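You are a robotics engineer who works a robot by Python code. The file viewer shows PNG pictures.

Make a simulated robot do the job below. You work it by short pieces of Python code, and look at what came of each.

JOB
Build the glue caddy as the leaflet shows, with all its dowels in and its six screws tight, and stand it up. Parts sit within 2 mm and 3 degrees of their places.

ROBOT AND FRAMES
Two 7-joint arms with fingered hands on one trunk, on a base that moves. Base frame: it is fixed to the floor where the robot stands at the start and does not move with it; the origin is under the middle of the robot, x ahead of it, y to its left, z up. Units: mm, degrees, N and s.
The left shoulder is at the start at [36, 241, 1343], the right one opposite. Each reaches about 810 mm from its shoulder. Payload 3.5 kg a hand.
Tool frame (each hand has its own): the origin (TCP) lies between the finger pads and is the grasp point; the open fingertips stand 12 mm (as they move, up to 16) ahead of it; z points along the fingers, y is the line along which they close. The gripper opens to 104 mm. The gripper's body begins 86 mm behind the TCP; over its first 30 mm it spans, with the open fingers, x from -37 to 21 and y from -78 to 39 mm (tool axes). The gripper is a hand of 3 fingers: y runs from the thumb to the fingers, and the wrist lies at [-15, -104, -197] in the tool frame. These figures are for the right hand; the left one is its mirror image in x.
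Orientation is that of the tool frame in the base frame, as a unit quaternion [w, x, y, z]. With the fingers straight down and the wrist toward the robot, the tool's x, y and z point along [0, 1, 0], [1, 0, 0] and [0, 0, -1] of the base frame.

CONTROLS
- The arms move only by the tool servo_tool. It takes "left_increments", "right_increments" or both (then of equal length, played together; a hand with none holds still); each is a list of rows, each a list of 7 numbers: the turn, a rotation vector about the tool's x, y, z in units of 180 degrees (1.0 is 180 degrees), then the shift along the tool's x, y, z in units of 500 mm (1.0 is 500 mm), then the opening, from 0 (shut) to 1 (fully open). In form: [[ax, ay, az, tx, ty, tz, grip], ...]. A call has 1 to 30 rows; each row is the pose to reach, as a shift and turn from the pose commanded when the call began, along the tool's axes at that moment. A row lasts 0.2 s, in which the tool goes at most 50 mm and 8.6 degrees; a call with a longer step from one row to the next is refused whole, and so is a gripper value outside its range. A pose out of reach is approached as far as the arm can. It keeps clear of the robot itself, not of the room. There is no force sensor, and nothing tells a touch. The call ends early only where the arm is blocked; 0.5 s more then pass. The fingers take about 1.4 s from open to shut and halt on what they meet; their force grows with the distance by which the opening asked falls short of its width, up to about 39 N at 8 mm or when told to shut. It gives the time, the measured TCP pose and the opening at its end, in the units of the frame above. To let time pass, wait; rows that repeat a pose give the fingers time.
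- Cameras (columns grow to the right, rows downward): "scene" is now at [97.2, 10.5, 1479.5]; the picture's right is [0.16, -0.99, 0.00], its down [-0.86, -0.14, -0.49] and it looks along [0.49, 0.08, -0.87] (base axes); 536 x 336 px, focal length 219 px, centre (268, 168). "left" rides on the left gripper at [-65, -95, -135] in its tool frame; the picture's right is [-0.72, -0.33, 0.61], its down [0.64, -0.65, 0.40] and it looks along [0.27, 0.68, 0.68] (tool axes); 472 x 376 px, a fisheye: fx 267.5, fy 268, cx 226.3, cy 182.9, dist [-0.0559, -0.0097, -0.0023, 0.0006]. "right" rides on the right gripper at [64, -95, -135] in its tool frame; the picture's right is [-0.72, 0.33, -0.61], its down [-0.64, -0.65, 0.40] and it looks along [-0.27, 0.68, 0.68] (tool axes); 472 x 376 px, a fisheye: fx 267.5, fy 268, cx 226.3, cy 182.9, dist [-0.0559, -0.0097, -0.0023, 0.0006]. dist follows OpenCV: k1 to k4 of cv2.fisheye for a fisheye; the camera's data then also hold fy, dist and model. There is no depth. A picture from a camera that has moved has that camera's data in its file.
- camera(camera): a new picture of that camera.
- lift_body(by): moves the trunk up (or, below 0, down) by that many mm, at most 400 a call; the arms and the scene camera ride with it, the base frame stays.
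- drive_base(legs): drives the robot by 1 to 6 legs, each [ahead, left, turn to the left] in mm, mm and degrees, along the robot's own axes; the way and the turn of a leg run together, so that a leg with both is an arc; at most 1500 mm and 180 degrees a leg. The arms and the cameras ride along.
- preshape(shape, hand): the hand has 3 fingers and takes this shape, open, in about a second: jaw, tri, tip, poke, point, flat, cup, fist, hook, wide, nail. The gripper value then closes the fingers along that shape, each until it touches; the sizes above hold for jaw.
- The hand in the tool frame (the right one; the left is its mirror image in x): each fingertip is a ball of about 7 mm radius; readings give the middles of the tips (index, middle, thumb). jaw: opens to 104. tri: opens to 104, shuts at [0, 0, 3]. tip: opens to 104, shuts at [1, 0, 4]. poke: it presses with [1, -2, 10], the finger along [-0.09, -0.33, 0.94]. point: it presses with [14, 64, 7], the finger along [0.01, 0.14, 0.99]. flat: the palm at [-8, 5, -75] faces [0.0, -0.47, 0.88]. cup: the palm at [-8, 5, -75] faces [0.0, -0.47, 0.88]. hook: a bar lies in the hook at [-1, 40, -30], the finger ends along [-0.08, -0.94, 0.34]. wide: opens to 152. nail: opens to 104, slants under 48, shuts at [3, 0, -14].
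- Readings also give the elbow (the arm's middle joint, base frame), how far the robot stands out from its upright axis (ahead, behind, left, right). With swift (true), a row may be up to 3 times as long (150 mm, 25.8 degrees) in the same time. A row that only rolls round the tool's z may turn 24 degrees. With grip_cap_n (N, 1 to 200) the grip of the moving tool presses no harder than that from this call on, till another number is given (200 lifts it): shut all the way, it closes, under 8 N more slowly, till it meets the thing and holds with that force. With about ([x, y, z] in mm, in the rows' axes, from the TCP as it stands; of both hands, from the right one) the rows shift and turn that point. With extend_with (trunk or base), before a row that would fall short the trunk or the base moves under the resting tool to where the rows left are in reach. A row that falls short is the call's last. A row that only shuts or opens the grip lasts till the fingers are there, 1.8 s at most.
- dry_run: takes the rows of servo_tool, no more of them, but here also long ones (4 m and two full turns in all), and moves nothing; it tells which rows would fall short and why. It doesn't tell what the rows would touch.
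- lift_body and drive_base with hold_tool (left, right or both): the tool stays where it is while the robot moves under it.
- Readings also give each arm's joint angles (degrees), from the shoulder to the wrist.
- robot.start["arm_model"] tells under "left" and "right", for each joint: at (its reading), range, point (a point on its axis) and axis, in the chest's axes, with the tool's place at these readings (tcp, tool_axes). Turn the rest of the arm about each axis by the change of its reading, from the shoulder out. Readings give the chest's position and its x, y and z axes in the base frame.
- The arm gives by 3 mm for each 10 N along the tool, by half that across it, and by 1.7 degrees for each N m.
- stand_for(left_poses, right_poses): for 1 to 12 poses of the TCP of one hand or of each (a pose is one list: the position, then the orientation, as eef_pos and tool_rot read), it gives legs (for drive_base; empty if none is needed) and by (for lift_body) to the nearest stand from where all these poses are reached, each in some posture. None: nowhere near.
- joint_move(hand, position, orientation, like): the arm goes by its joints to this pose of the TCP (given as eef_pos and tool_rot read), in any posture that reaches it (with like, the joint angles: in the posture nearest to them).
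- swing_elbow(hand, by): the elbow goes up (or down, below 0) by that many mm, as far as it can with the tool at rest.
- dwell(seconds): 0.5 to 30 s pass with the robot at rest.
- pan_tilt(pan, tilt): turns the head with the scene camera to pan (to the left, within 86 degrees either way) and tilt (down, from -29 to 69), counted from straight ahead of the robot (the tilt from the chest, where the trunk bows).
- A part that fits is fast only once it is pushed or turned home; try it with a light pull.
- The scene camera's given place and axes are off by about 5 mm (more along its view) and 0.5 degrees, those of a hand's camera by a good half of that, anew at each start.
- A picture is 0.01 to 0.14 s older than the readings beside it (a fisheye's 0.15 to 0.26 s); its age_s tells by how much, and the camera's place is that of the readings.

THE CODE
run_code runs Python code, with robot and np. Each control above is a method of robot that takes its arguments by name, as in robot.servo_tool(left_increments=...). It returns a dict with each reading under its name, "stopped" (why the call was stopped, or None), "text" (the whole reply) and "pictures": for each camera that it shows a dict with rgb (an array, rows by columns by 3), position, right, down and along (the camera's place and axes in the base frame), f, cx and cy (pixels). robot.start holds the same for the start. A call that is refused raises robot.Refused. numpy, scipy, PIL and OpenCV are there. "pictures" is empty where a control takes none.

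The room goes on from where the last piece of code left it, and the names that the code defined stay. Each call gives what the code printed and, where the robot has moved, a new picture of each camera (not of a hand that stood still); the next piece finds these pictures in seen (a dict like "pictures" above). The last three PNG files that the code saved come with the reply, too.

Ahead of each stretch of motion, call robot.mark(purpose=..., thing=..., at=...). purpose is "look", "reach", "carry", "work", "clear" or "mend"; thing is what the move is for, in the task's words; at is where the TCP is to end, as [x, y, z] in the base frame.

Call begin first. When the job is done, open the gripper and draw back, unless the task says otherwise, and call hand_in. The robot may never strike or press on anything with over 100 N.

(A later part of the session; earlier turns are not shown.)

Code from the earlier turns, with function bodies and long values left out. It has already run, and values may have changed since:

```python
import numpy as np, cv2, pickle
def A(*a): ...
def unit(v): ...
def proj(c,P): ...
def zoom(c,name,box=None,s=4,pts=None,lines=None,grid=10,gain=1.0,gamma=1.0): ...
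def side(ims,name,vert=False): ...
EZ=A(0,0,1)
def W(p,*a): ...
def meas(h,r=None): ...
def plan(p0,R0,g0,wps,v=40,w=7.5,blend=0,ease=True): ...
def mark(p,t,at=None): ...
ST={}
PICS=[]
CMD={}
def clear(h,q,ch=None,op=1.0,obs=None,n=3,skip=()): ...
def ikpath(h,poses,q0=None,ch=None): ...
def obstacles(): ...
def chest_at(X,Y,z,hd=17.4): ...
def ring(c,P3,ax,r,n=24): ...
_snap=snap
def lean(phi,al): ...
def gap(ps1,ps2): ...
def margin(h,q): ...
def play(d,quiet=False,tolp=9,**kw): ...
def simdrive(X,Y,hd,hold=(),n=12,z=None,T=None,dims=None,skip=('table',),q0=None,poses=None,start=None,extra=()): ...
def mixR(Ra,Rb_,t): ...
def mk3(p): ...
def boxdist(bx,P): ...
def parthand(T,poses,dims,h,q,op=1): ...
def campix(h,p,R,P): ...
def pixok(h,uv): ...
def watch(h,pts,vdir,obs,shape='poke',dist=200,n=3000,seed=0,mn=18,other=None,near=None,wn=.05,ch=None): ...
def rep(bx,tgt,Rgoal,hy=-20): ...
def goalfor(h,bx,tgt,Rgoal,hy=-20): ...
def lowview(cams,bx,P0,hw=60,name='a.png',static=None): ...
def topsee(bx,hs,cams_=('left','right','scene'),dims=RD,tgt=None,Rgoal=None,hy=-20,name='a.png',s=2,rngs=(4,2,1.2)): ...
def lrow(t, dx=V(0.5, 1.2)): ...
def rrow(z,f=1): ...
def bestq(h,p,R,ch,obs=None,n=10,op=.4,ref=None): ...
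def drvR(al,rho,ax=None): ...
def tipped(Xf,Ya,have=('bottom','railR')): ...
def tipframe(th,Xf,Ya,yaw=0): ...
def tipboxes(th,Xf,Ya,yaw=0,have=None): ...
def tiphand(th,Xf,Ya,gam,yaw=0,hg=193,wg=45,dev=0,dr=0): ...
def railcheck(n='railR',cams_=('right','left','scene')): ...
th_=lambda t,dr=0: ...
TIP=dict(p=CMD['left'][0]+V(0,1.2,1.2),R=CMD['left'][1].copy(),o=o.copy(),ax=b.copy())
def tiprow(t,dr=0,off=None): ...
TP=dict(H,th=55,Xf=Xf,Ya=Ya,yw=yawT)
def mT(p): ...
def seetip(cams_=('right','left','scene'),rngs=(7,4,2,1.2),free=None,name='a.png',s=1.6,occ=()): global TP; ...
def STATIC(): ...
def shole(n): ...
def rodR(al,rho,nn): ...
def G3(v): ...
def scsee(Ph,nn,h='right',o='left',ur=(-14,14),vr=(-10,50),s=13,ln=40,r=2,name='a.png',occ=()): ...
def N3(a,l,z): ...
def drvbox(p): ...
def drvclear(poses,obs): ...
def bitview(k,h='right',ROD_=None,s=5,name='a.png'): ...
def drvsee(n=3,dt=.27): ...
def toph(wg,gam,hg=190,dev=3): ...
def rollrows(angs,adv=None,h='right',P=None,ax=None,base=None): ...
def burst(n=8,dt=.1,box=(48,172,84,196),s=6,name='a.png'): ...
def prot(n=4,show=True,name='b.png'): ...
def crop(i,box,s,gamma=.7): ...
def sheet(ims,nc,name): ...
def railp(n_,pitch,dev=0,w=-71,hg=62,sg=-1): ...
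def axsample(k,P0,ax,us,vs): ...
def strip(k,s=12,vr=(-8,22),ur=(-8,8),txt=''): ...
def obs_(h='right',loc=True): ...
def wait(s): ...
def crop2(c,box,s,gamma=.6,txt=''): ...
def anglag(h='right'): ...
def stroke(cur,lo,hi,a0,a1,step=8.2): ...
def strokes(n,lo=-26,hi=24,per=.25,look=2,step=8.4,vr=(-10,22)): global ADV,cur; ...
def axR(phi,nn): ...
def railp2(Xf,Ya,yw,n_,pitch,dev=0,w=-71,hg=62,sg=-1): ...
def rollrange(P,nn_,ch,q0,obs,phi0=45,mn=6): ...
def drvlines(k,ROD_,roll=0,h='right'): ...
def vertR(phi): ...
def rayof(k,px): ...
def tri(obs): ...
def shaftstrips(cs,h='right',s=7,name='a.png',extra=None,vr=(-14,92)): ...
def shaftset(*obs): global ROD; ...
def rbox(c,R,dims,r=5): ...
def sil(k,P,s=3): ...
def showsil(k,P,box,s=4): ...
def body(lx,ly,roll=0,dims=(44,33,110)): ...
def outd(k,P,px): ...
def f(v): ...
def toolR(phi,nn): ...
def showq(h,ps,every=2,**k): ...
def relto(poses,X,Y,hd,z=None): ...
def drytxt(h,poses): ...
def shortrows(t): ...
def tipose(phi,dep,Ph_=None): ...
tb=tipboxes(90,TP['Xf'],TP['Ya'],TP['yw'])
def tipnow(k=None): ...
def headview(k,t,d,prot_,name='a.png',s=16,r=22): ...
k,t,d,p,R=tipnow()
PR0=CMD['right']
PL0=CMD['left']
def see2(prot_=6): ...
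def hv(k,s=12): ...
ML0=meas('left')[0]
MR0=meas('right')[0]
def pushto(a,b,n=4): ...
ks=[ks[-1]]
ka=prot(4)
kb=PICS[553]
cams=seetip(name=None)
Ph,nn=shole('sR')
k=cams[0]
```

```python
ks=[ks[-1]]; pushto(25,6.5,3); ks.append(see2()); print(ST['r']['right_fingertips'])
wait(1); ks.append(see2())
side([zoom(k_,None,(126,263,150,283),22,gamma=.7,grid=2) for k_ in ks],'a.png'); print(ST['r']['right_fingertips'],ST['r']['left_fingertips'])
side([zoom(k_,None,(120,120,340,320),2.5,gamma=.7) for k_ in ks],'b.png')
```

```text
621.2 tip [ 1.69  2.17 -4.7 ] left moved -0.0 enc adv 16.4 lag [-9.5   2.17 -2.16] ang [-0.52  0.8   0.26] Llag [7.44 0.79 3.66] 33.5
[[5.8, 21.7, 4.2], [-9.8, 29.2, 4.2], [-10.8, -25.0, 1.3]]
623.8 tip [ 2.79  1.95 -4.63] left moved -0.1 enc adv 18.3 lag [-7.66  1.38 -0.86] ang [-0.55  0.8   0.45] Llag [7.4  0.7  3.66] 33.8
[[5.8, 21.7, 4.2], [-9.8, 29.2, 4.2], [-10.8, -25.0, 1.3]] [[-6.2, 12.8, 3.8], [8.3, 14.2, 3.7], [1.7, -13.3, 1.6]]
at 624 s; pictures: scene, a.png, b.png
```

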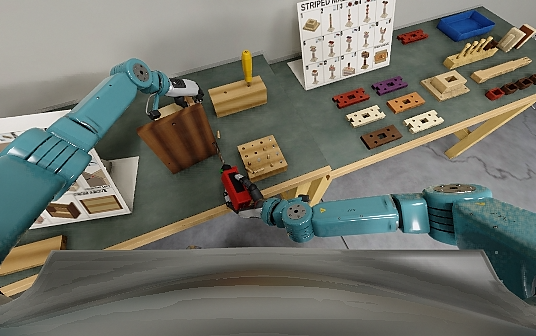

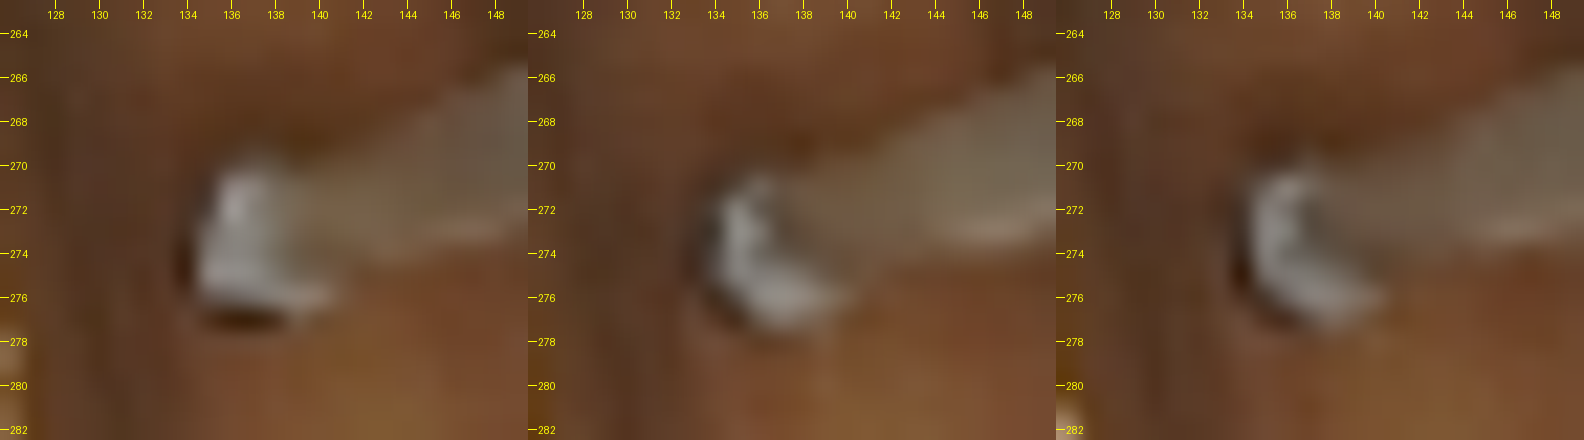

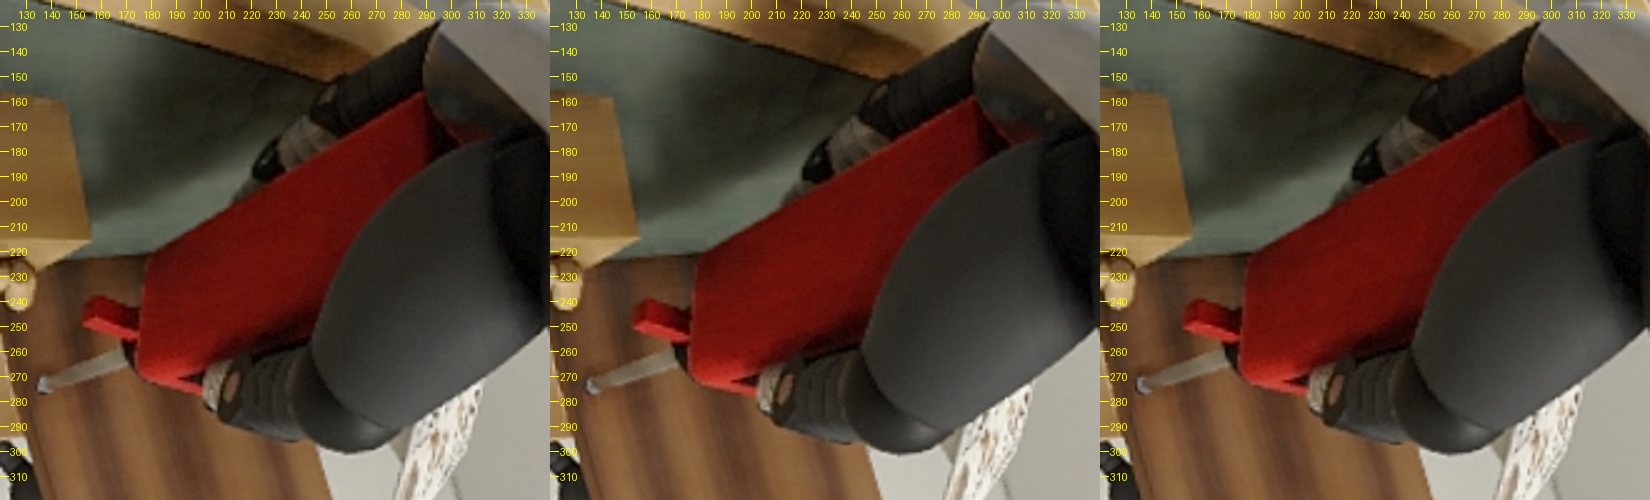

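```python
ks=[ks[-1]]; pushto(29,7,3); ks.append(see2()); print(ST['r']['right_fingertips'])
for i in range(2):
    wait(1); ks.append(see2()); print(ST['r']['right_fingertips'])
side([zoom(k_,None,(126,263,150,283),17,gamma=.7,grid=2) for k_ in ks],'a.png')
side([zoom(k_,None,(120,120,340,320),2,gamma=.7) for k_ in ks],'b.png')
```

```text
626.6 tip [ 4.43  2.12 -5.23] left moved -0.4 enc adv 17.5 lag [-12.82   0.16  -0.86] ang [-0.47  0.81  0.53] Llag [7.54 0.87 3.56] 33.8
[[5.8, 21.7, 4.2], [-9.0, 29.5, 4.8], [-12.1, -25.0, 0.9]]
629.2 tip [ 5.59  2.05 -5.08] left moved -0.1 enc adv 21.0 lag [-8.97  0.5  -2.16] ang [-0.54  0.86  0.59] Llag [7.83 2.84 3.86] 33.1
[[5.9, 22.2, 3.8], [-9.0, 29.5, 4.8], [-12.1, -25.0, 0.9]]
631.4 tip [ 5.75  1.99 -5.05] left moved -0.2 enc adv 21.6 lag [-8.48  0.37 -2.16] ang [-0.54  0.86  0.59] Llag [7.74 2.89 3.86] 33.1
[[5.9, 22.2, 3.8], [-9.0, 29.5, 4.8], [-12.1, -25.0, 0.9]]
at 631 s; pictures: scene, right, a.png, b.png
```

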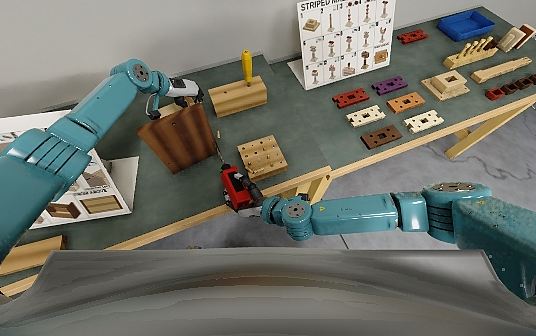

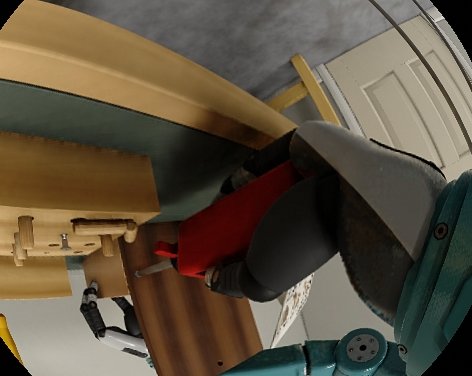

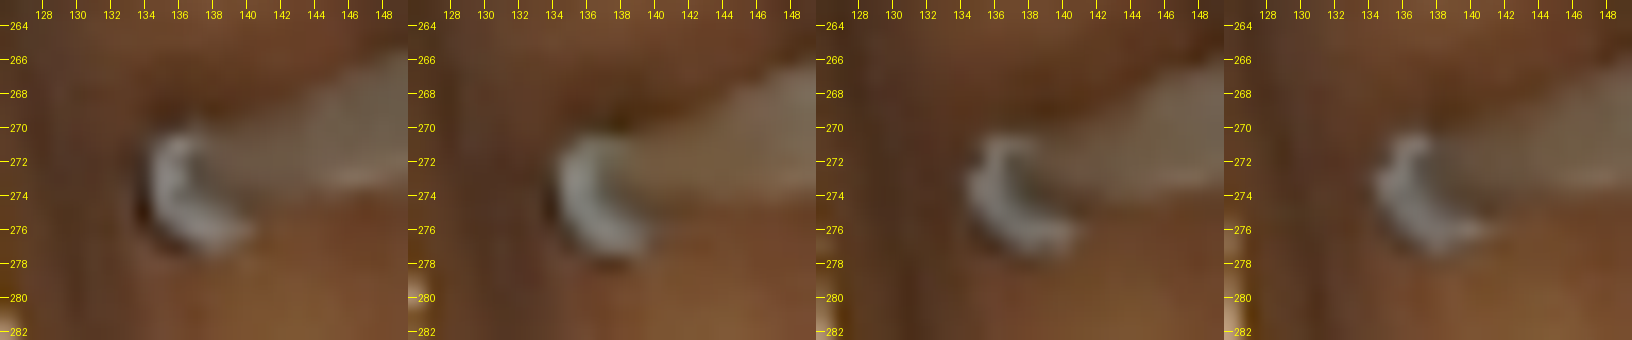

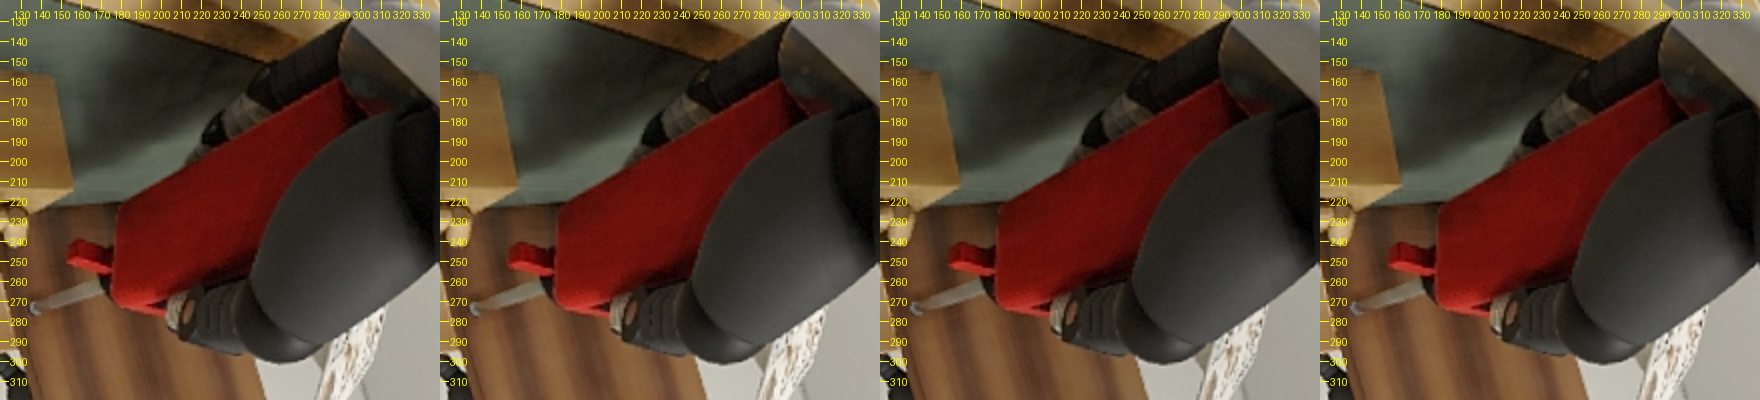

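```python
ks=[ks[-1]]; pushto(34,8,3); ks.append(see2()); print(ST['r']['right_fingertips'])
for i in range(3):
    wait(.7); ks.append(see2()); print(ST['r']['right_fingertips'])
side([zoom(k_,None,(126,260,162,283),9,gamma=.7,grid=5) for k_ in ks],'a.png')
side([zoom(k_,None,(120,120,340,320),1.6,gamma=.7,grid=50) for k_ in ks],'b.png')
```

```text
632.3 tip [ 7.85  3.13 -5.52] left moved 0.0 enc adv 22.1 lag [-12.79   2.93  -3.06] ang [-0.7   0.83  0.43] Llag [8.97 2.89 3.76] 33.1
[[5.9, 20.9, 3.5], [-9.0, 29.5, 4.8], [-12.9, -24.9, 1.6]]
634.6 tip [ 8.13  3.07 -5.5 ] left moved -0.1 enc adv 23.7 lag [-11.35   1.78  -2.16] ang [-0.91  0.87  0.45] Llag [8.83 2.62 3.66] 33.0
[[5.9, 20.9, 3.5], [-9.0, 29.5, 4.8], [-12.9, -24.9, 1.6]]
635.4 tip [ 8.28  3.14 -5.49] left moved -0.1 enc adv 23.8 lag [-11.21   1.82  -2.16] ang [-0.71  0.91  0.42] Llag [8.83 2.62 3.66] 33.0
[[5.9, 20.9, 3.5], [-9.0, 29.5, 4.8], [-12.9, -24.9, 1.6]]
636.6 tip [ 8.42  3.18 -5.45] left moved -0.1 enc adv 23.9 lag [-11.12   1.78  -2.16] ang [-0.71  0.91  0.42] Llag [8.83 2.62 3.66] 33.0
[[5.9, 20.9, 3.5], [-9.0, 29.5, 4.8], [-12.9, -24.9, 1.6]]
at 637 s; pictures: scene, a.png, b.png
```

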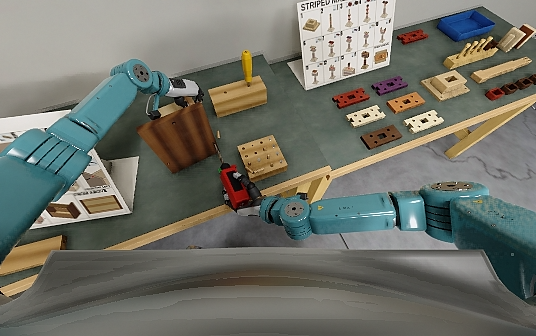

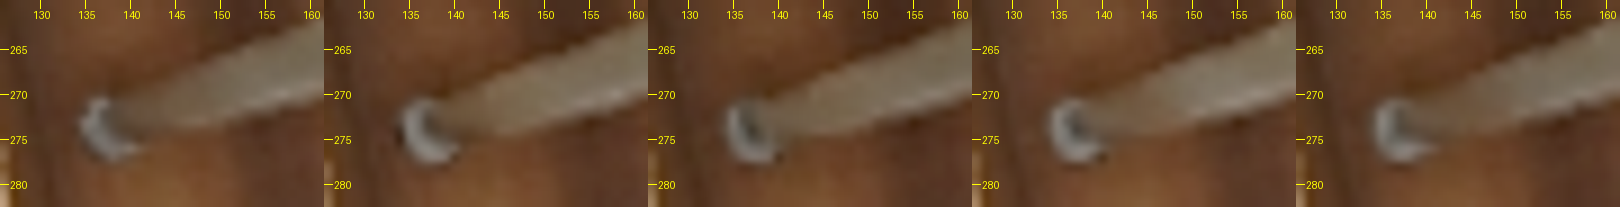

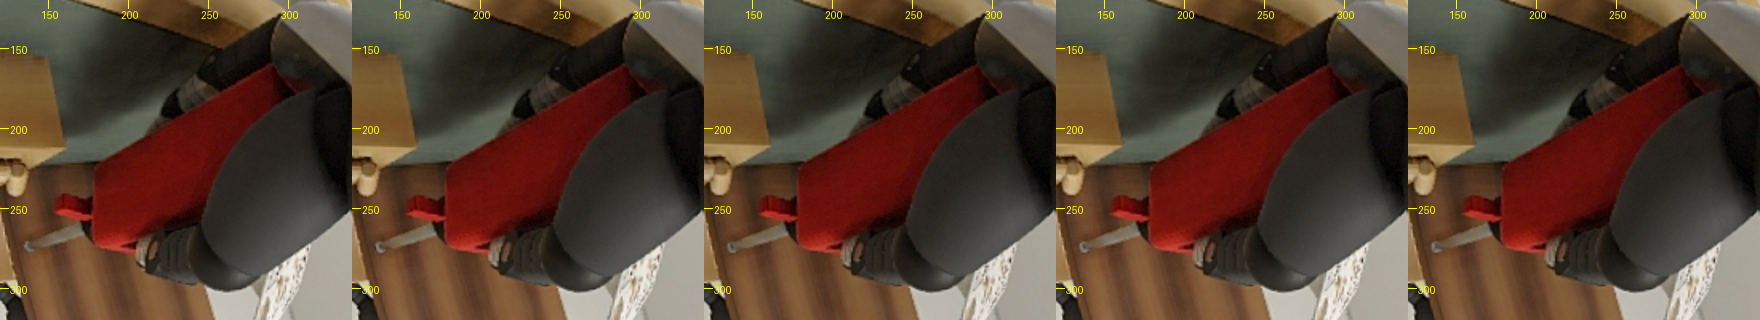

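```python
cams=seetip(name=None); Ph,nn=shole('sR'); ks=[see2()]
for i in range(7):
    wait(.5); ks.append(see2())
sheet([crop(k_,(126,256,172,283),9,.7) for k_ in ks],4,'a.png')
k=ks[-1]; zoom(k,'b.png',(126,263,150,283),24,gamma=.7,grid=2,lines=[ring(k,Ph,nn,4.2)])
```

```text
th=90.09(0.10) Xf=461.75(0.42) Ya=-424.86(0.27) yw=8.62(0.12)
resid [(580, 267, 0.17), (581, 176, 0.3), (582, 197, 0.15)]
636.6 tip [ 7.11  2.86 -5.58] left moved -0.1 enc adv 23.9 lag [-11.12   1.77  -2.16] ang [-0.71  0.91  0.42] Llag [8.83 2.63 3.66] 33.0
637.1 tip [ 7.11  2.86 -5.48] left moved -0.2 enc adv 24.0 lag [-11.04   1.95  -2.06] ang [-0.71  0.91  0.42] Llag [8.79 2.76 3.66] 33.0
637.7 tip [ 7.16  2.86 -5.51] left moved -0.2 enc adv 24.1 lag [-10.99   1.81  -2.16] ang [-0.71  0.91  0.42] Llag [8.74 2.67 3.66] 33.0
638.2 tip [ 7.29  2.91 -5.48] left moved -0.2 enc adv 24.1 lag [-10.99   1.81  -2.06] ang [-0.71  0.91  0.42] Llag [8.74 2.67 3.66] 33.0
638.7 tip [ 7.42  2.99 -5.57] left moved -0.2 enc adv 24.2 lag [-10.95   1.9   -2.06] ang [-0.71  0.91  0.42] Llag [8.74 2.67 3.66] 33.0
639.2 tip [ 7.45  3.03 -5.59] left moved -0.2 enc adv 24.2 lag [-10.95   1.9   -2.06] ang [-0.71  0.91  0.42] Llag [8.74 2.67 3.66] 33.0
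639.7 tip [ 7.51  3.01 -5.51] left moved -0.2 enc adv 24.2 lag [-10.9    1.99  -2.06] ang [-0.71  0.91  0.42] Llag [8.74 2.67 3.66] 32.8
640.2 tip [ 7.48  3.   -5.43] left moved -0.2 enc adv 24.2 lag [-10.86   1.86  -1.96] ang [-0.71  0.91  0.42] Llag [8.74 2.67 3.66] 32.8
at 640 s; pictures: scene, a.png, b.png
```

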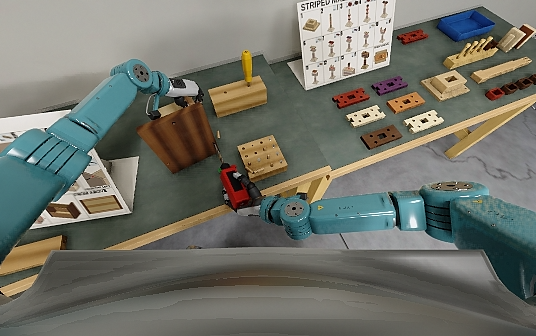

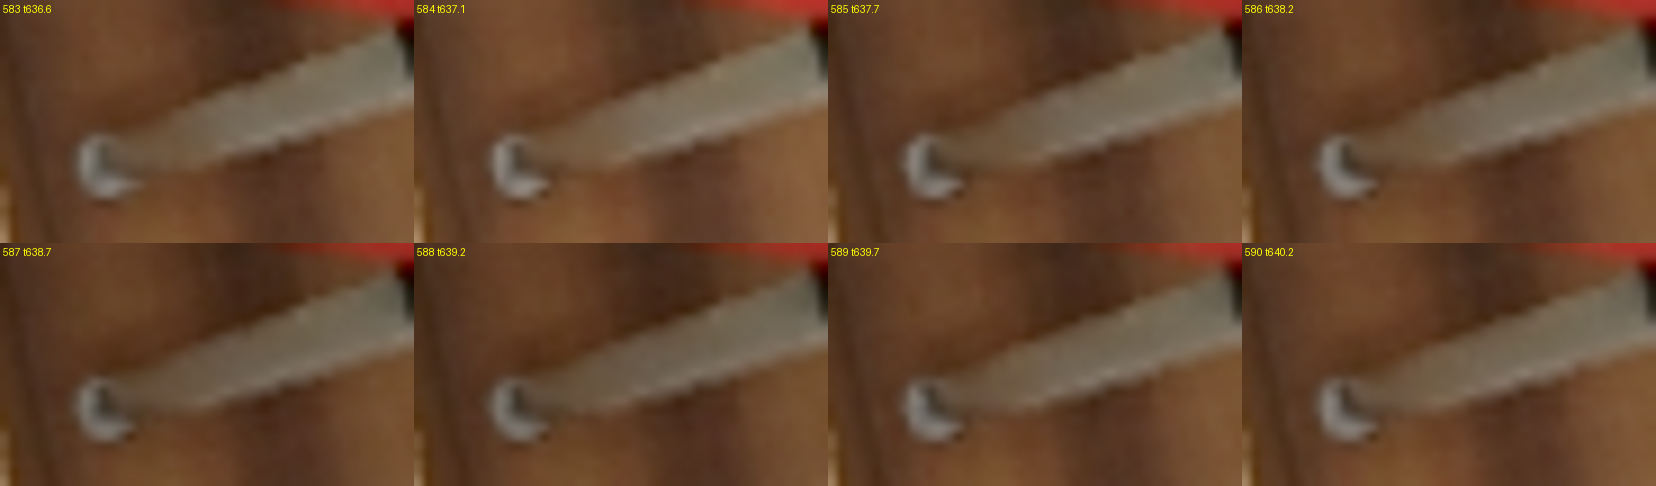

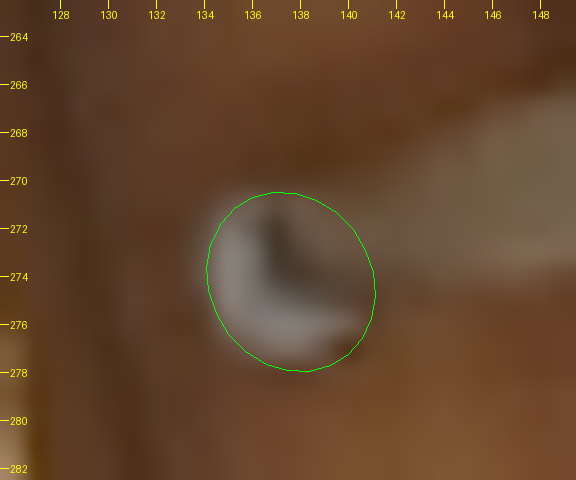

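```python
PL0=(PL0[0]-EZ*3,PL0[1])
ks=[ks[-1]]; pushto(41,10,3); ks.append(see2()); print(ST['r']['right_fingertips'])
for i in range(6):
    wait(.5); ks.append(see2())
print(ST['r']['right_fingertips'],ST['r']['left_fingertips'])
sheet([crop(k_,(126,256,172,283),9,.7) for k_ in ks],4,'a.png')
side([zoom(k_,None,(120,120,340,320),3,gamma=.7,grid=50) for k_ in (ks[0],ks[-1])],'b.png')
cams=seetip(name=None); Ph,nn=shole('sR'); see2()
```

```text
641.1 tip [11.75  4.56 -6.59] left moved -1.8 enc adv 29.6 lag [-14.11   3.41  -2.56] ang [-0.73  0.82  0.63] Llag [9.14 1.89 5.16] 32.8
[[5.9, 20.9, 3.5], [-9.0, 29.5, 4.8], [-14.7, -25.0, 0.9]]
643.0 tip [12.14  4.3  -7.55] left moved -0.9 enc adv 30.2 lag [-12.6    3.56  -3.66] ang [-0.86  1.08  0.54] Llag [10.09  1.09  4.46] 32.2
643.5 tip [12.26  4.46 -7.56] left moved -0.9 enc adv 30.3 lag [-12.46   3.61  -3.66] ang [-0.86  1.08  0.54] Llag [10.09  1.09  4.46] 32.1
644.4 tip [12.42  4.57 -7.61] left moved -0.9 enc adv 30.4 lag [-12.37   3.79  -3.56] ang [-0.86  1.08  0.54] Llag [10.04  1.23  4.36] 32.3
645.0 tip [12.44  4.46 -7.61] left moved -0.9 enc adv 30.5 lag [-12.24   3.83  -3.56] ang [-0.86  1.08  0.54] Llag [10.08  1.31  4.36] 32.3
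645.5 tip [12.45  4.62 -7.56] left moved -0.9 enc adv 30.6 lag [-12.24   3.83  -3.56] ang [-0.86  1.08  0.54] Llag [10.04  1.23  4.36] 32.3
646.0 tip [12.45  4.58 -7.52] left moved -0.9 enc adv 30.6 lag [-12.19   3.7   -3.56] ang [-0.86  1.08  0.54] Llag [10.04  1.23  4.36] 32.3
[[5.5, 19.2, 3.2], [-9.0, 29.5, 4.8], [-15.7, -25.2, 0.1]] [[-6.2, 12.8, 3.8], [8.3, 14.2, 3.7], [6.0, -11.2, 1.9]]
th=90.23(0.11) Xf=467.58(0.45) Ya=-424.24(0.34) yw=8.49(0.13)
resid [(598, 229, 0.18), (599, 146, 0.24), (600, 186, 0.16)]
646.0 tip [ 6.47  4.73 -7.3 ] left moved -0.9 enc adv 30.6 lag [-12.2    3.67  -3.56] ang [-0.86  1.08  0.54] Llag [10.04  1.25  4.36] 32.3
at 646 s; pictures: scene, right, a.png, b.png
```

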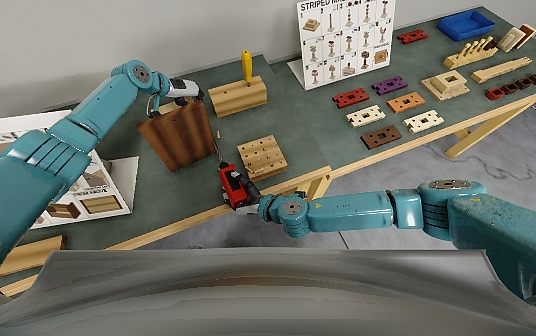

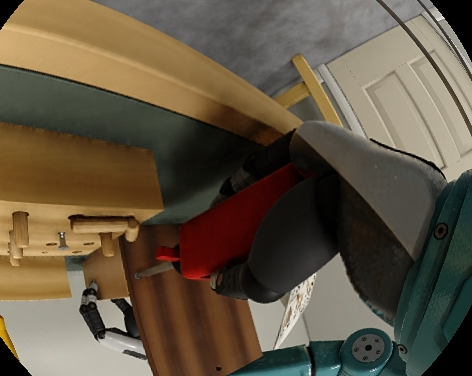

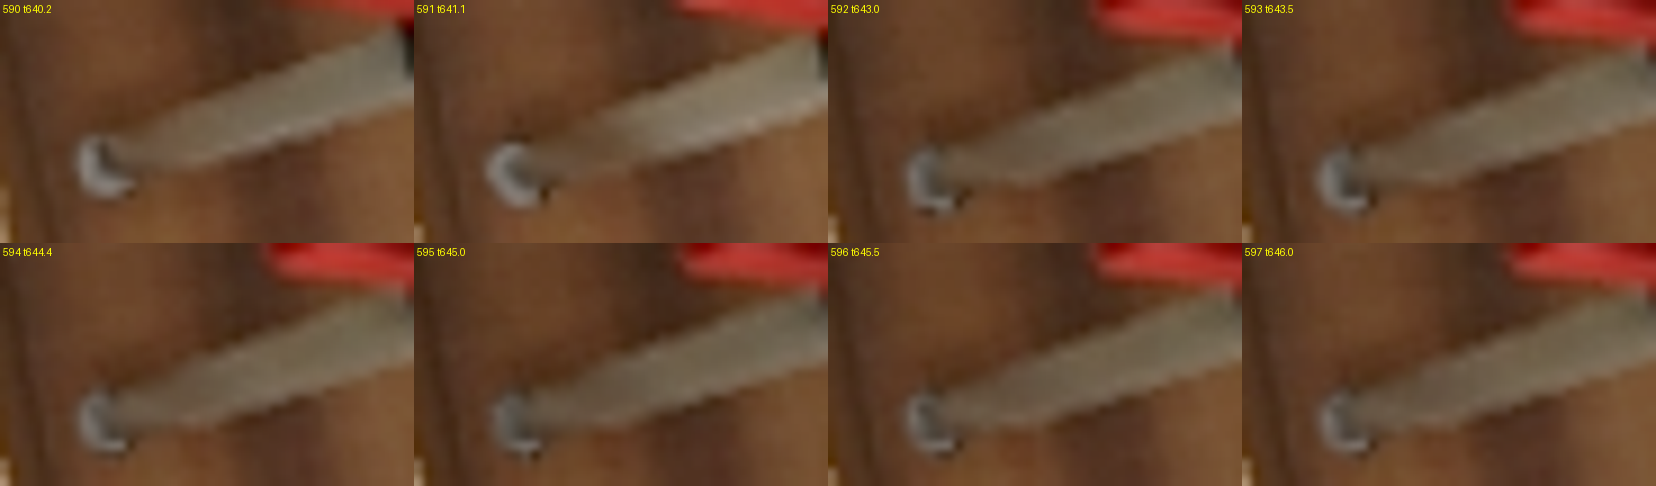

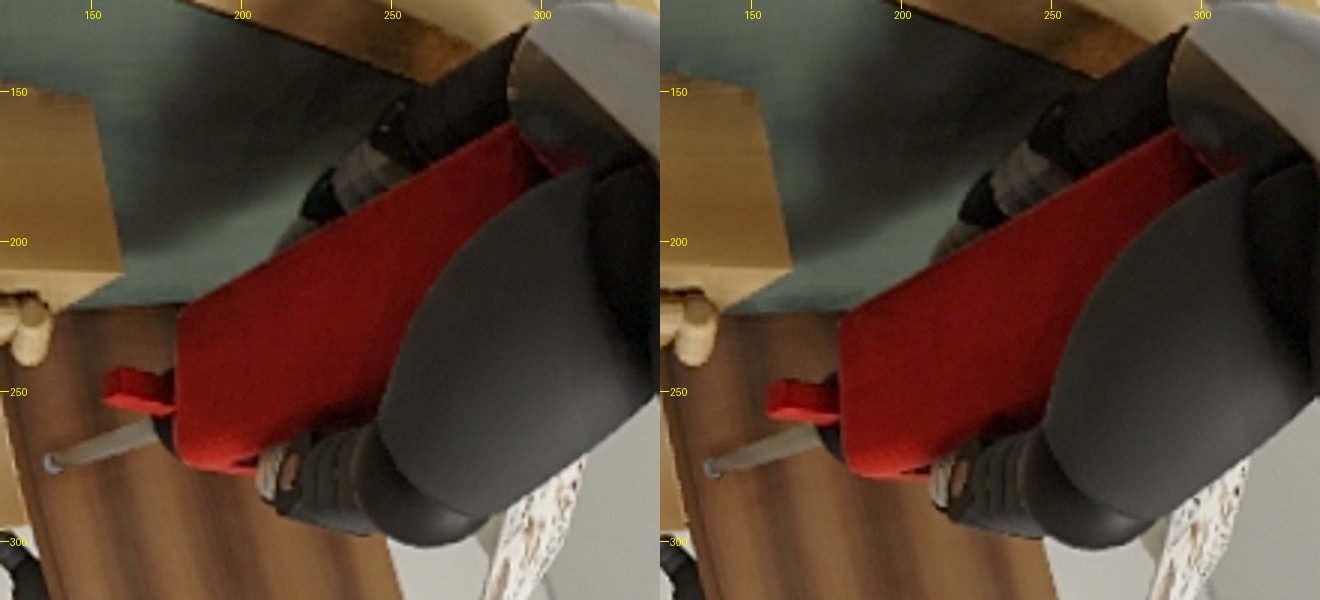

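```python
pc,Rc=CMD['right']; pl,Rl=CMD['left']
an=[-5,-11,-17,-23]; ad=[-3,-6,-8,-9]
rowsR=rollrows(an,ad,base=(pc,Rc)); rowsL=[(pl+nn*x+EZ*z_,Rl,0) for x,z_ in zip((1.5,3,4.5,5.5),(0,0,0,0))]
mark('work','screw',rowsR[-1][0])
play({'right':rowsR,'left':rowsL},quiet=True,tolp=30); k=see2(); print(ST['r']['right_fingertips'],ST['r']['left_fingertips'])
zoom(k,'a.png',(100,120,340,320),4,gamma=.7,grid=50)
```

```text
647.2 tip [ 6.18 -0.21 -3.28] left moved -0.7 enc adv 28.9 lag [-4.7  -0.57 -1.62] ang [-0.17  0.94  0.71] Llag [4.76 1.25 5.96] 32.3
[[6.1, 21.8, 3.4], [-10.3, 29.2, 4.0], [-12.1, -25.0, 1.1]] [[-6.2, 12.8, 3.8], [9.0, 13.0, 3.4], [5.1, -13.0, 1.5]]
at 647 s; pictures: scene, right, a.png
```

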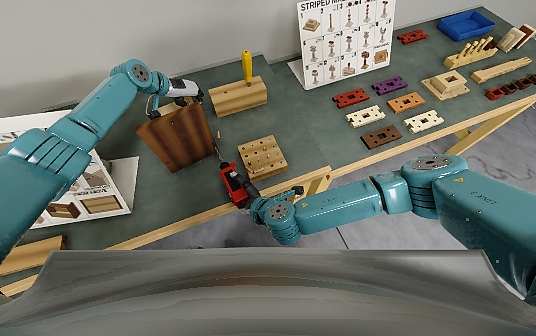

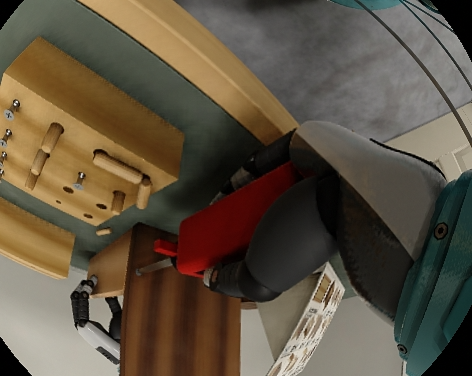

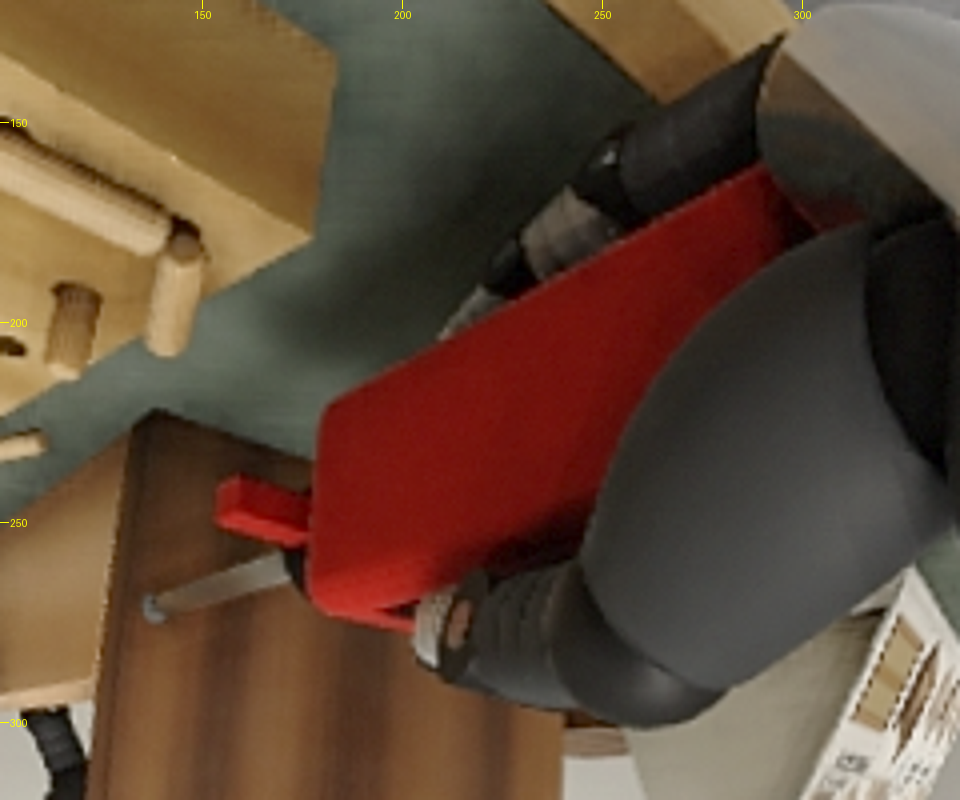

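```python
pc,Rc=CMD['right']; pl,Rl=CMD['left']
rowsR=[(pc-nn*x,Rc,0) for x in (2.5,5,8,13,19,24)]; rowsL=[(pl+nn*x+EZ*z_,Rl,0) for x,z_ in zip((2,3.5,4.5,4.5,4.5,4.5),(1,2,3,4,5,5))]
mark('clear','screw',rowsR[-1][0])
play({'right':rowsR,'left':rowsL},quiet=True,tolp=30); print(ST['r']['right_fingertips'],ST['r']['left_fingertips'])
cams=seetip(name=None); Ph,nn=shole('sR'); k=see2(); ka=prot(4)
side([zoom(k,None,(100,120,340,320),3,gamma=.7,grid=50),zoom(ka,None,(120,255,165,290),18,gamma=.7,grid=5,lines=[ring(k,Ph,nn,4.2)])],'a.png')
```

```text
[[4.8, 21.9, 4.3], [-10.5, 28.2, 6.3], [-14.1, -24.8, 1.2]] [[-6.2, 12.8, 3.8], [9.0, 13.0, 3.4], [5.1, -13.0, 1.5]]
th=89.94(0.09) Xf=464.99(0.36) Ya=-422.35(0.24) yw=7.94(0.10)
resid [(603, 350, 0.16), (604, 181, 0.2), (605, 196, 0.1)]
649.4 tip [-9.94 -4.74  2.38] left moved -0.2 enc adv 10.2 lag [1.09 0.17 0.78] ang [ 0.01  0.04 -0.13] Llag [ 0.78 -0.44  1.46] 31.9
at 649 s; pictures: scene, right, a.png
```

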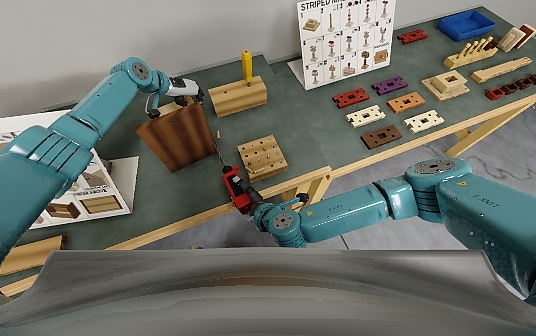

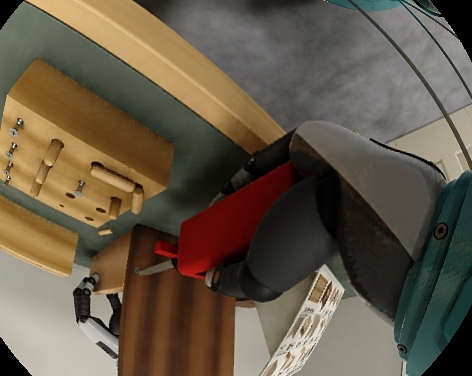

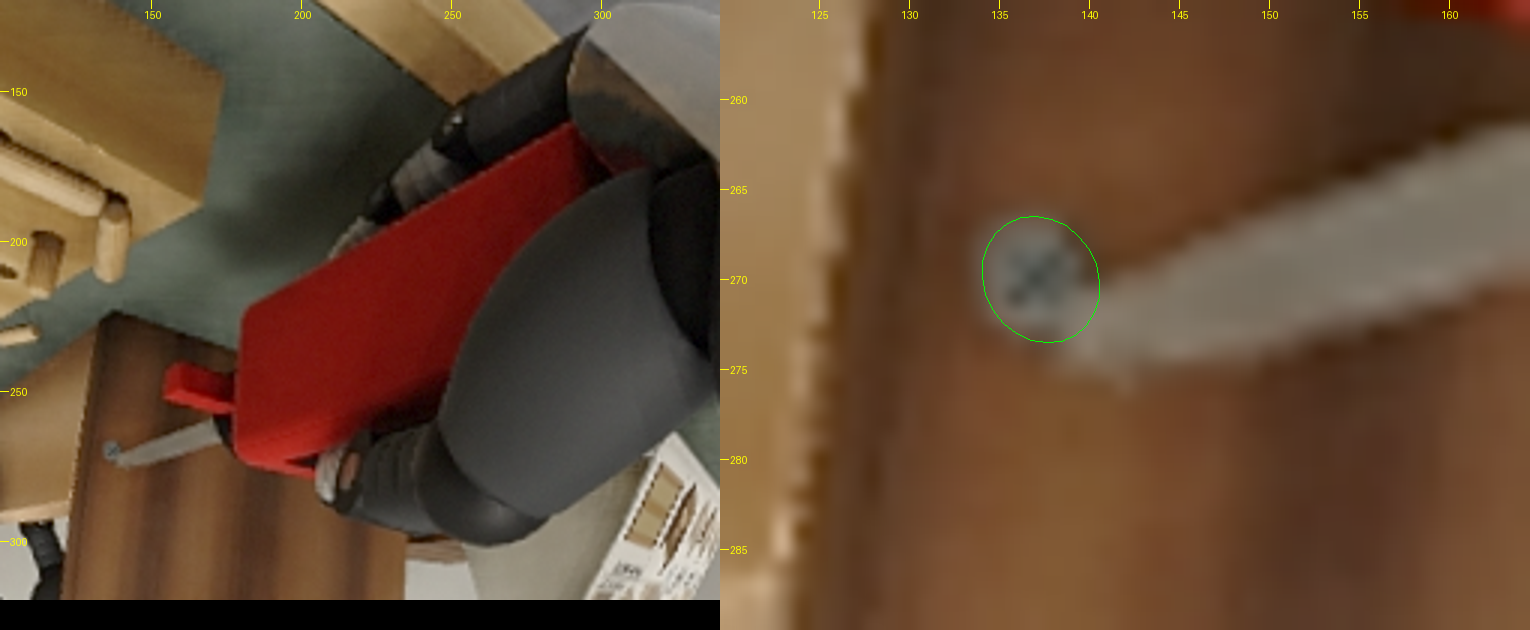

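```python
ch=chest_at(-72,-421,1228,17)
obsR=[o for o in obstacles() if o.name not in('red','rack')]+tb
for phi in (-10,5,20,35,50):
    for z in (958,1050):
        s0=bestq('right',W(650.3,-589.5,z),lean(phi,0),ch,obsR,n=5,op=.5)
        print(phi,z,s0[0][1:] if s0 else None)
print(TIP if 'TIP' in globals() else None)
```

```text
-10 958 (26, array([ 75.,   3., -37.,  38.,  17., -67.,  32.]), array([ 276., -662., 1135.]), (45, 'palm', 'yellow'))
-10 1050 (28, array([ 84.,   5., -41.,  41.,  24., -76.,  32.]), array([ 286., -671., 1180.]), (84, 'fing', 'yellow'))
5 958 (29, array([ 75.,   6., -36.,  38.,  28., -63.,  13.]), array([ 276., -677., 1134.]), (40, 'palm', 'yellow'))
5 1050 (30, array([ 84.,   7., -40.,  41.,  34., -72.,  14.]), array([ 286., -685., 1179.]), (83, 'thumb', 'yellow'))
20 958 (28, array([ 80.,   8., -49.,  30.,  53., -57.,  -7.]), array([ 281., -687., 1158.]), (36, 'palm', 'yellow'))
20 1050 (31, array([ 86.,   8., -38.,  34.,  45., -69.,  -6.]), array([ 287., -687., 1191.]), (78, 'thumb', 'yellow'))
35 958 None
35 1050 None
50 958 None
50 1050 None
{'p': array([ 360.08, -294.29,  809.56]), 'R': array([[ 0.67,  0.06,  0.74],
       [ 0.74, -0.06, -0.67],
       [ 0.  ,  1.  , -0.09]]), 'o': array([ 556.69, -271.05,  800.3 ]), 'ax': array([-0.36,  0.93,  0.  ])}
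at 649 s; pictures: none, as the robot has not moved
```

```python
pR,RR=CMD['right']; pL,RL=CMD['left']
R62=lean(62,0); R30=lean(35,0)
wR=[(pR-nn*14+W(0,-10,36)-W(0,0,0),RR,0),(W(385,-600,1012),mixR(RR,R62,.45),0),(W(460,-615,1052),mixR(RR,R62,.9),0),(W(480,-612,1055),R30,0)]
psR=plan(pR,RR,0,wR,blend=20,v=32,w=7); rr=showq('right',psR,every=5)
obsA=[o_ for o_ in obstacles() if o_.name not in('red',)]+tipboxes(90,449,TP['Ya'],TP['yw'])
print(len(psR),drvclear(psR[3:],obsA),min(clear('right',r[0],None,.35,obsA,n=2)[0] for r in rr),shortrows(drytxt('right',psR[:30])))
XF=449.; sh=W(XF-TP['Xf'],-2.2,0)-W(0,0,0)
ptp,Rtp=tiphand(90,XF,TP['Ya']-2.2,63,TP['yw'],hg=191,wg=45,dev=5)
for hv_,t_ in [((490,-415,1065),.45),((480,-390,1065),.6),((470,-370,1060),.8)]:
    Rh=mixR(RL,Rtp,t_); wL=[(pL+sh+EZ*70,RL,.33),(pL+sh+EZ*165-nn*45,mixR(RL,Rh,.3),.4),(W(*hv_),Rh,.42)]
    psL=plan(pL+sh,RL,.33,wL,blend=25,v=30,w=6); rl=ikpath('left',psL); w={}
    for r in rl[2:]:
        for d_,a_,b_ in clear('left',r[0],None,.4,[o_ for o_ in obsA if o_.name not in('railR','table')],n=4): w[(a_,b_)]=min(d_,w.get((a_,b_),999))
    print(hv_,round(max(r[1] for r in rl),1),round(min(margin('left',r[0]) for r in rl)),sorted((v,k_) for k_,v in w.items())[:4],gap(psL[-1:],psR[-1:]))
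    simdrive(-72,-421,17,hold=('left','right'),q0={'left':rl[-1][0],'right':rr[-1][0]},poses={'left':wL[-1],'right':wR[-1]},skip=('table','red'),extra=obsA[-3:])
```

```text
0 [ 310. -529.  869.] [  51.   18. -112.  109.  -20.  -56.  -69.] 0.1 35 [  79. -851. 1061.]
5 [ 341. -566.  949.] [ 59.  21. -96. 121.  10. -67. -64.] 0.0 23 [ 102. -874. 1100.]
10 [ 388. -600. 1014.] [ 67.  18. -76. 113.  44. -73. -54.] 0.0 31 [ 131. -874. 1139.]
15 [ 431. -609. 1037.] [ 69.  11. -63.  92.  62. -76. -44.] 0.0 34 [ 158. -846. 1155.]
20 [ 466. -614. 1053.] [ 71.   5. -56.  74.  67. -76. -27.] 0.0 28 [ 175. -823. 1168.]
25 [ 480. -612. 1055.] [ 70.   5. -55.  76.  56. -75.   0.] 0.0 28 [ 174. -818. 1162.]
26 [(37, 'block'), (44, 'side'), (53, 'railR'), (88, 'table')] (16, 'fing', 'table') ok
(490, -415, 1065) 0.1 27 [(35, ('cam', 'side')), (48, ('fore', 'leaf')), (53, ('thumb', 'side')), (74, ('fing', 'rack'))] (128, 0, 'fing', 'fing')
left (47, 'thumb', 'side', 0.0) part (999,) ik 0.0 margin 27 end [ 490. -415. 1065.]
right (103, 'fing', 'side', 0.0) part (999,) ik 0.0 margin 28 end [ 480. -612. 1055.]
(480, -390, 1065) 0.1 24 [(36, ('cam', 'side')), (49, ('fore', 'leaf')), (49, ('thumb', 'side')), (70, ('palm', 'leaf'))] (165, 0, 'fing', 'fing')
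left (45, 'thumb', 'side', 0.0) part (999,) ik 0.1 margin 24 end [ 480. -390. 1065.]
right (103, 'fing', 'side', 0.0) part (999,) ik 0.0 margin 28 end [ 480. -612. 1055.]
(470, -370, 1060) 0.1 20 [(35, ('cam', 'side')), (41, ('thumb', 'side')), (46, ('palm', 'leaf')), (48, ('fore', 'leaf'))] (203, 0, 'fing', 'fing')
left (44, 'thumb', 'side', 0.0) part (999,) ik 0.0 margin 20 end [ 470. -370. 1060.]
right (103, 'fing', 'side', 0.0) part (999,) ik 0.0 margin 28 end [ 480. -612. 1055.]
at 649 s; pictures: scene
```

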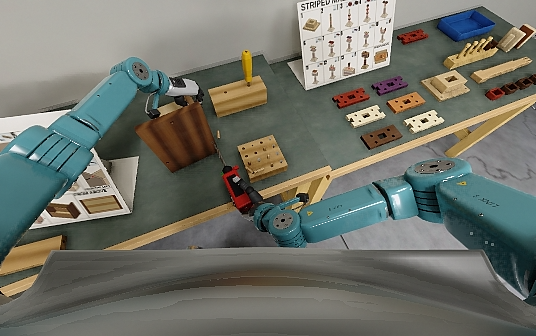

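```python
mark('carry','driver',W(480,-612,1055))
play({'right':psR[:7]},grip_cap_n=22,quiet=True); print(ST['r']['right_fingertips'])
Rh=mixR(RL,Rtp,.6); wL=[(pL+sh+EZ*70,RL,.33),(pL+sh+EZ*165-nn*45,mixR(RL,Rh,.3),.4),(W(480,-390,1065),Rh,.42)]
rowsL=[(pL+sh*f_,RL,0) for f_ in (.25,.55,.85,1.05,1.05)]+[(pL+sh,RL,g_) for g_ in (.15,.28,.33)]+plan(pL+sh,RL,.33,wL,blend=25,v=30,w=6)
rowsR=psR[7:]; n_=max(len(rowsL),len(rowsR)); rowsL+=[rowsL[-1]]*(n_-len(rowsL)); rowsR+=[rowsR[-1]]*(n_-len(rowsR)); print(n_,gap(rowsL,rowsR))
play({'left':rowsL,'right':rowsR}); print(ST['r']['right_fingertips'])
cams=seetip(name=None); Ph,nn=shole('sR'); kr,kl,_=cams
side([strip(kr,s=20,vr=(-8,12)),strip(kl,s=20,vr=(-8,12))],'b.png')
```

```text
[[6.2, 20.9, 3.4], [-8.9, 27.5, 4.6], [-13.8, -25.7, 1.4]]
24 (93, 15, 'fing', 'fing')
left bench [ 479.03 -391.88 1066.9 ] off [-0.97 -1.88  1.9 ] ang [ 0.11 -0.3  -0.35] open 43.2 q [11.9, 78.2, -15.6, 120.5, 83.8, -29.8, 28.1] elbow [ 234.   -5. 1209.]
right bench [ 482.18 -613.57 1054.8 ] off [ 2.18 -1.57 -0.2 ] ang [0.2  0.28 0.04] open 33.2 q [70.3, 4.0, -55.2, 75.4, 55.7, -75.3, 0.1] elbow [ 171. -818. 1162.]
t 656.4 robot bench [ -47.19 -472.61] head -4.4 chest z 1274.1 stopped None
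[[6.2, 20.9, 3.4], [-8.9, 27.5, 4.6], [-13.8, -25.7, 1.4]]
th=92.03(0.10) Xf=461.66(0.42) Ya=-416.62(0.30) yw=5.84(0.10)
resid [(611, 303, 0.2), (612, 232, 0.28), (613, 152, 0.1)]
at 656 s; pictures: scene, right, left, b.png
```

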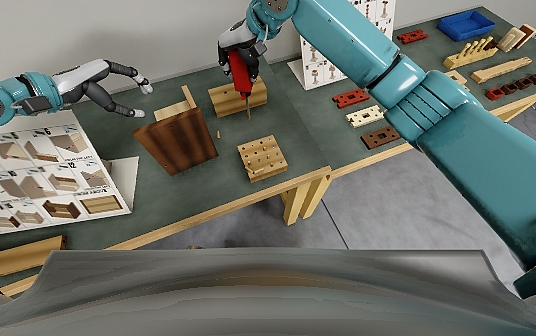

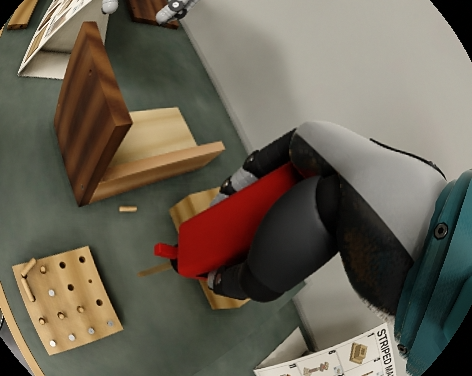

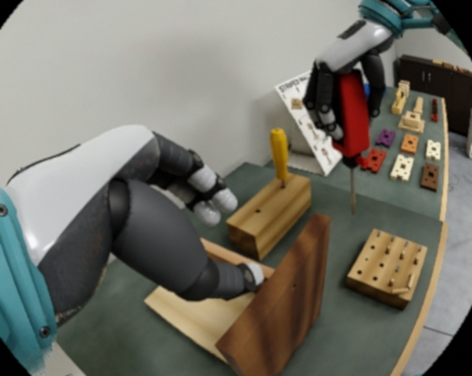

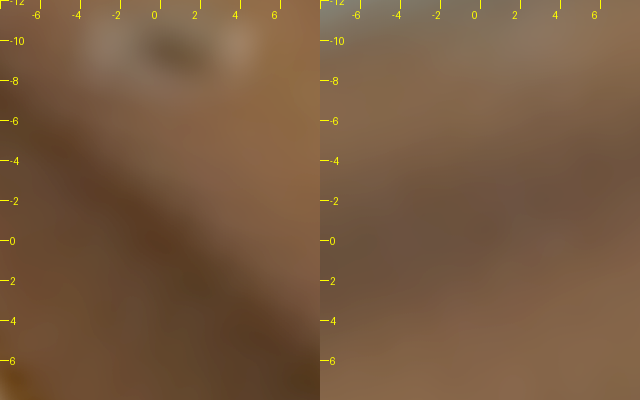

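```python
TP.update(Xf=450,Ya=-424.5,yw=7.9,th=90)
cams=seetip(name='a.png'); Ph,nn=shole('sR'); kr,kl,_=cams
side([strip(kr,s=20,vr=(-8,12)),strip(kl,s=20,vr=(-8,12))],'b.png')
ROD=(A([-4,-7,147.]),unit(A([0,.03,-1.])))
t,d=shaftstrips([kr,kl],vr=(-26,92),name='c.png')
```

```text
th=89.91(0.08) Xf=452.33(0.28) Ya=-416.77(0.22) yw=5.23(0.07)
resid [(614, 399, 0.13), (615, 314, 0.22), (616, 197, 0.08)]
at 656 s; pictures: a.png, b.png, c.png
```

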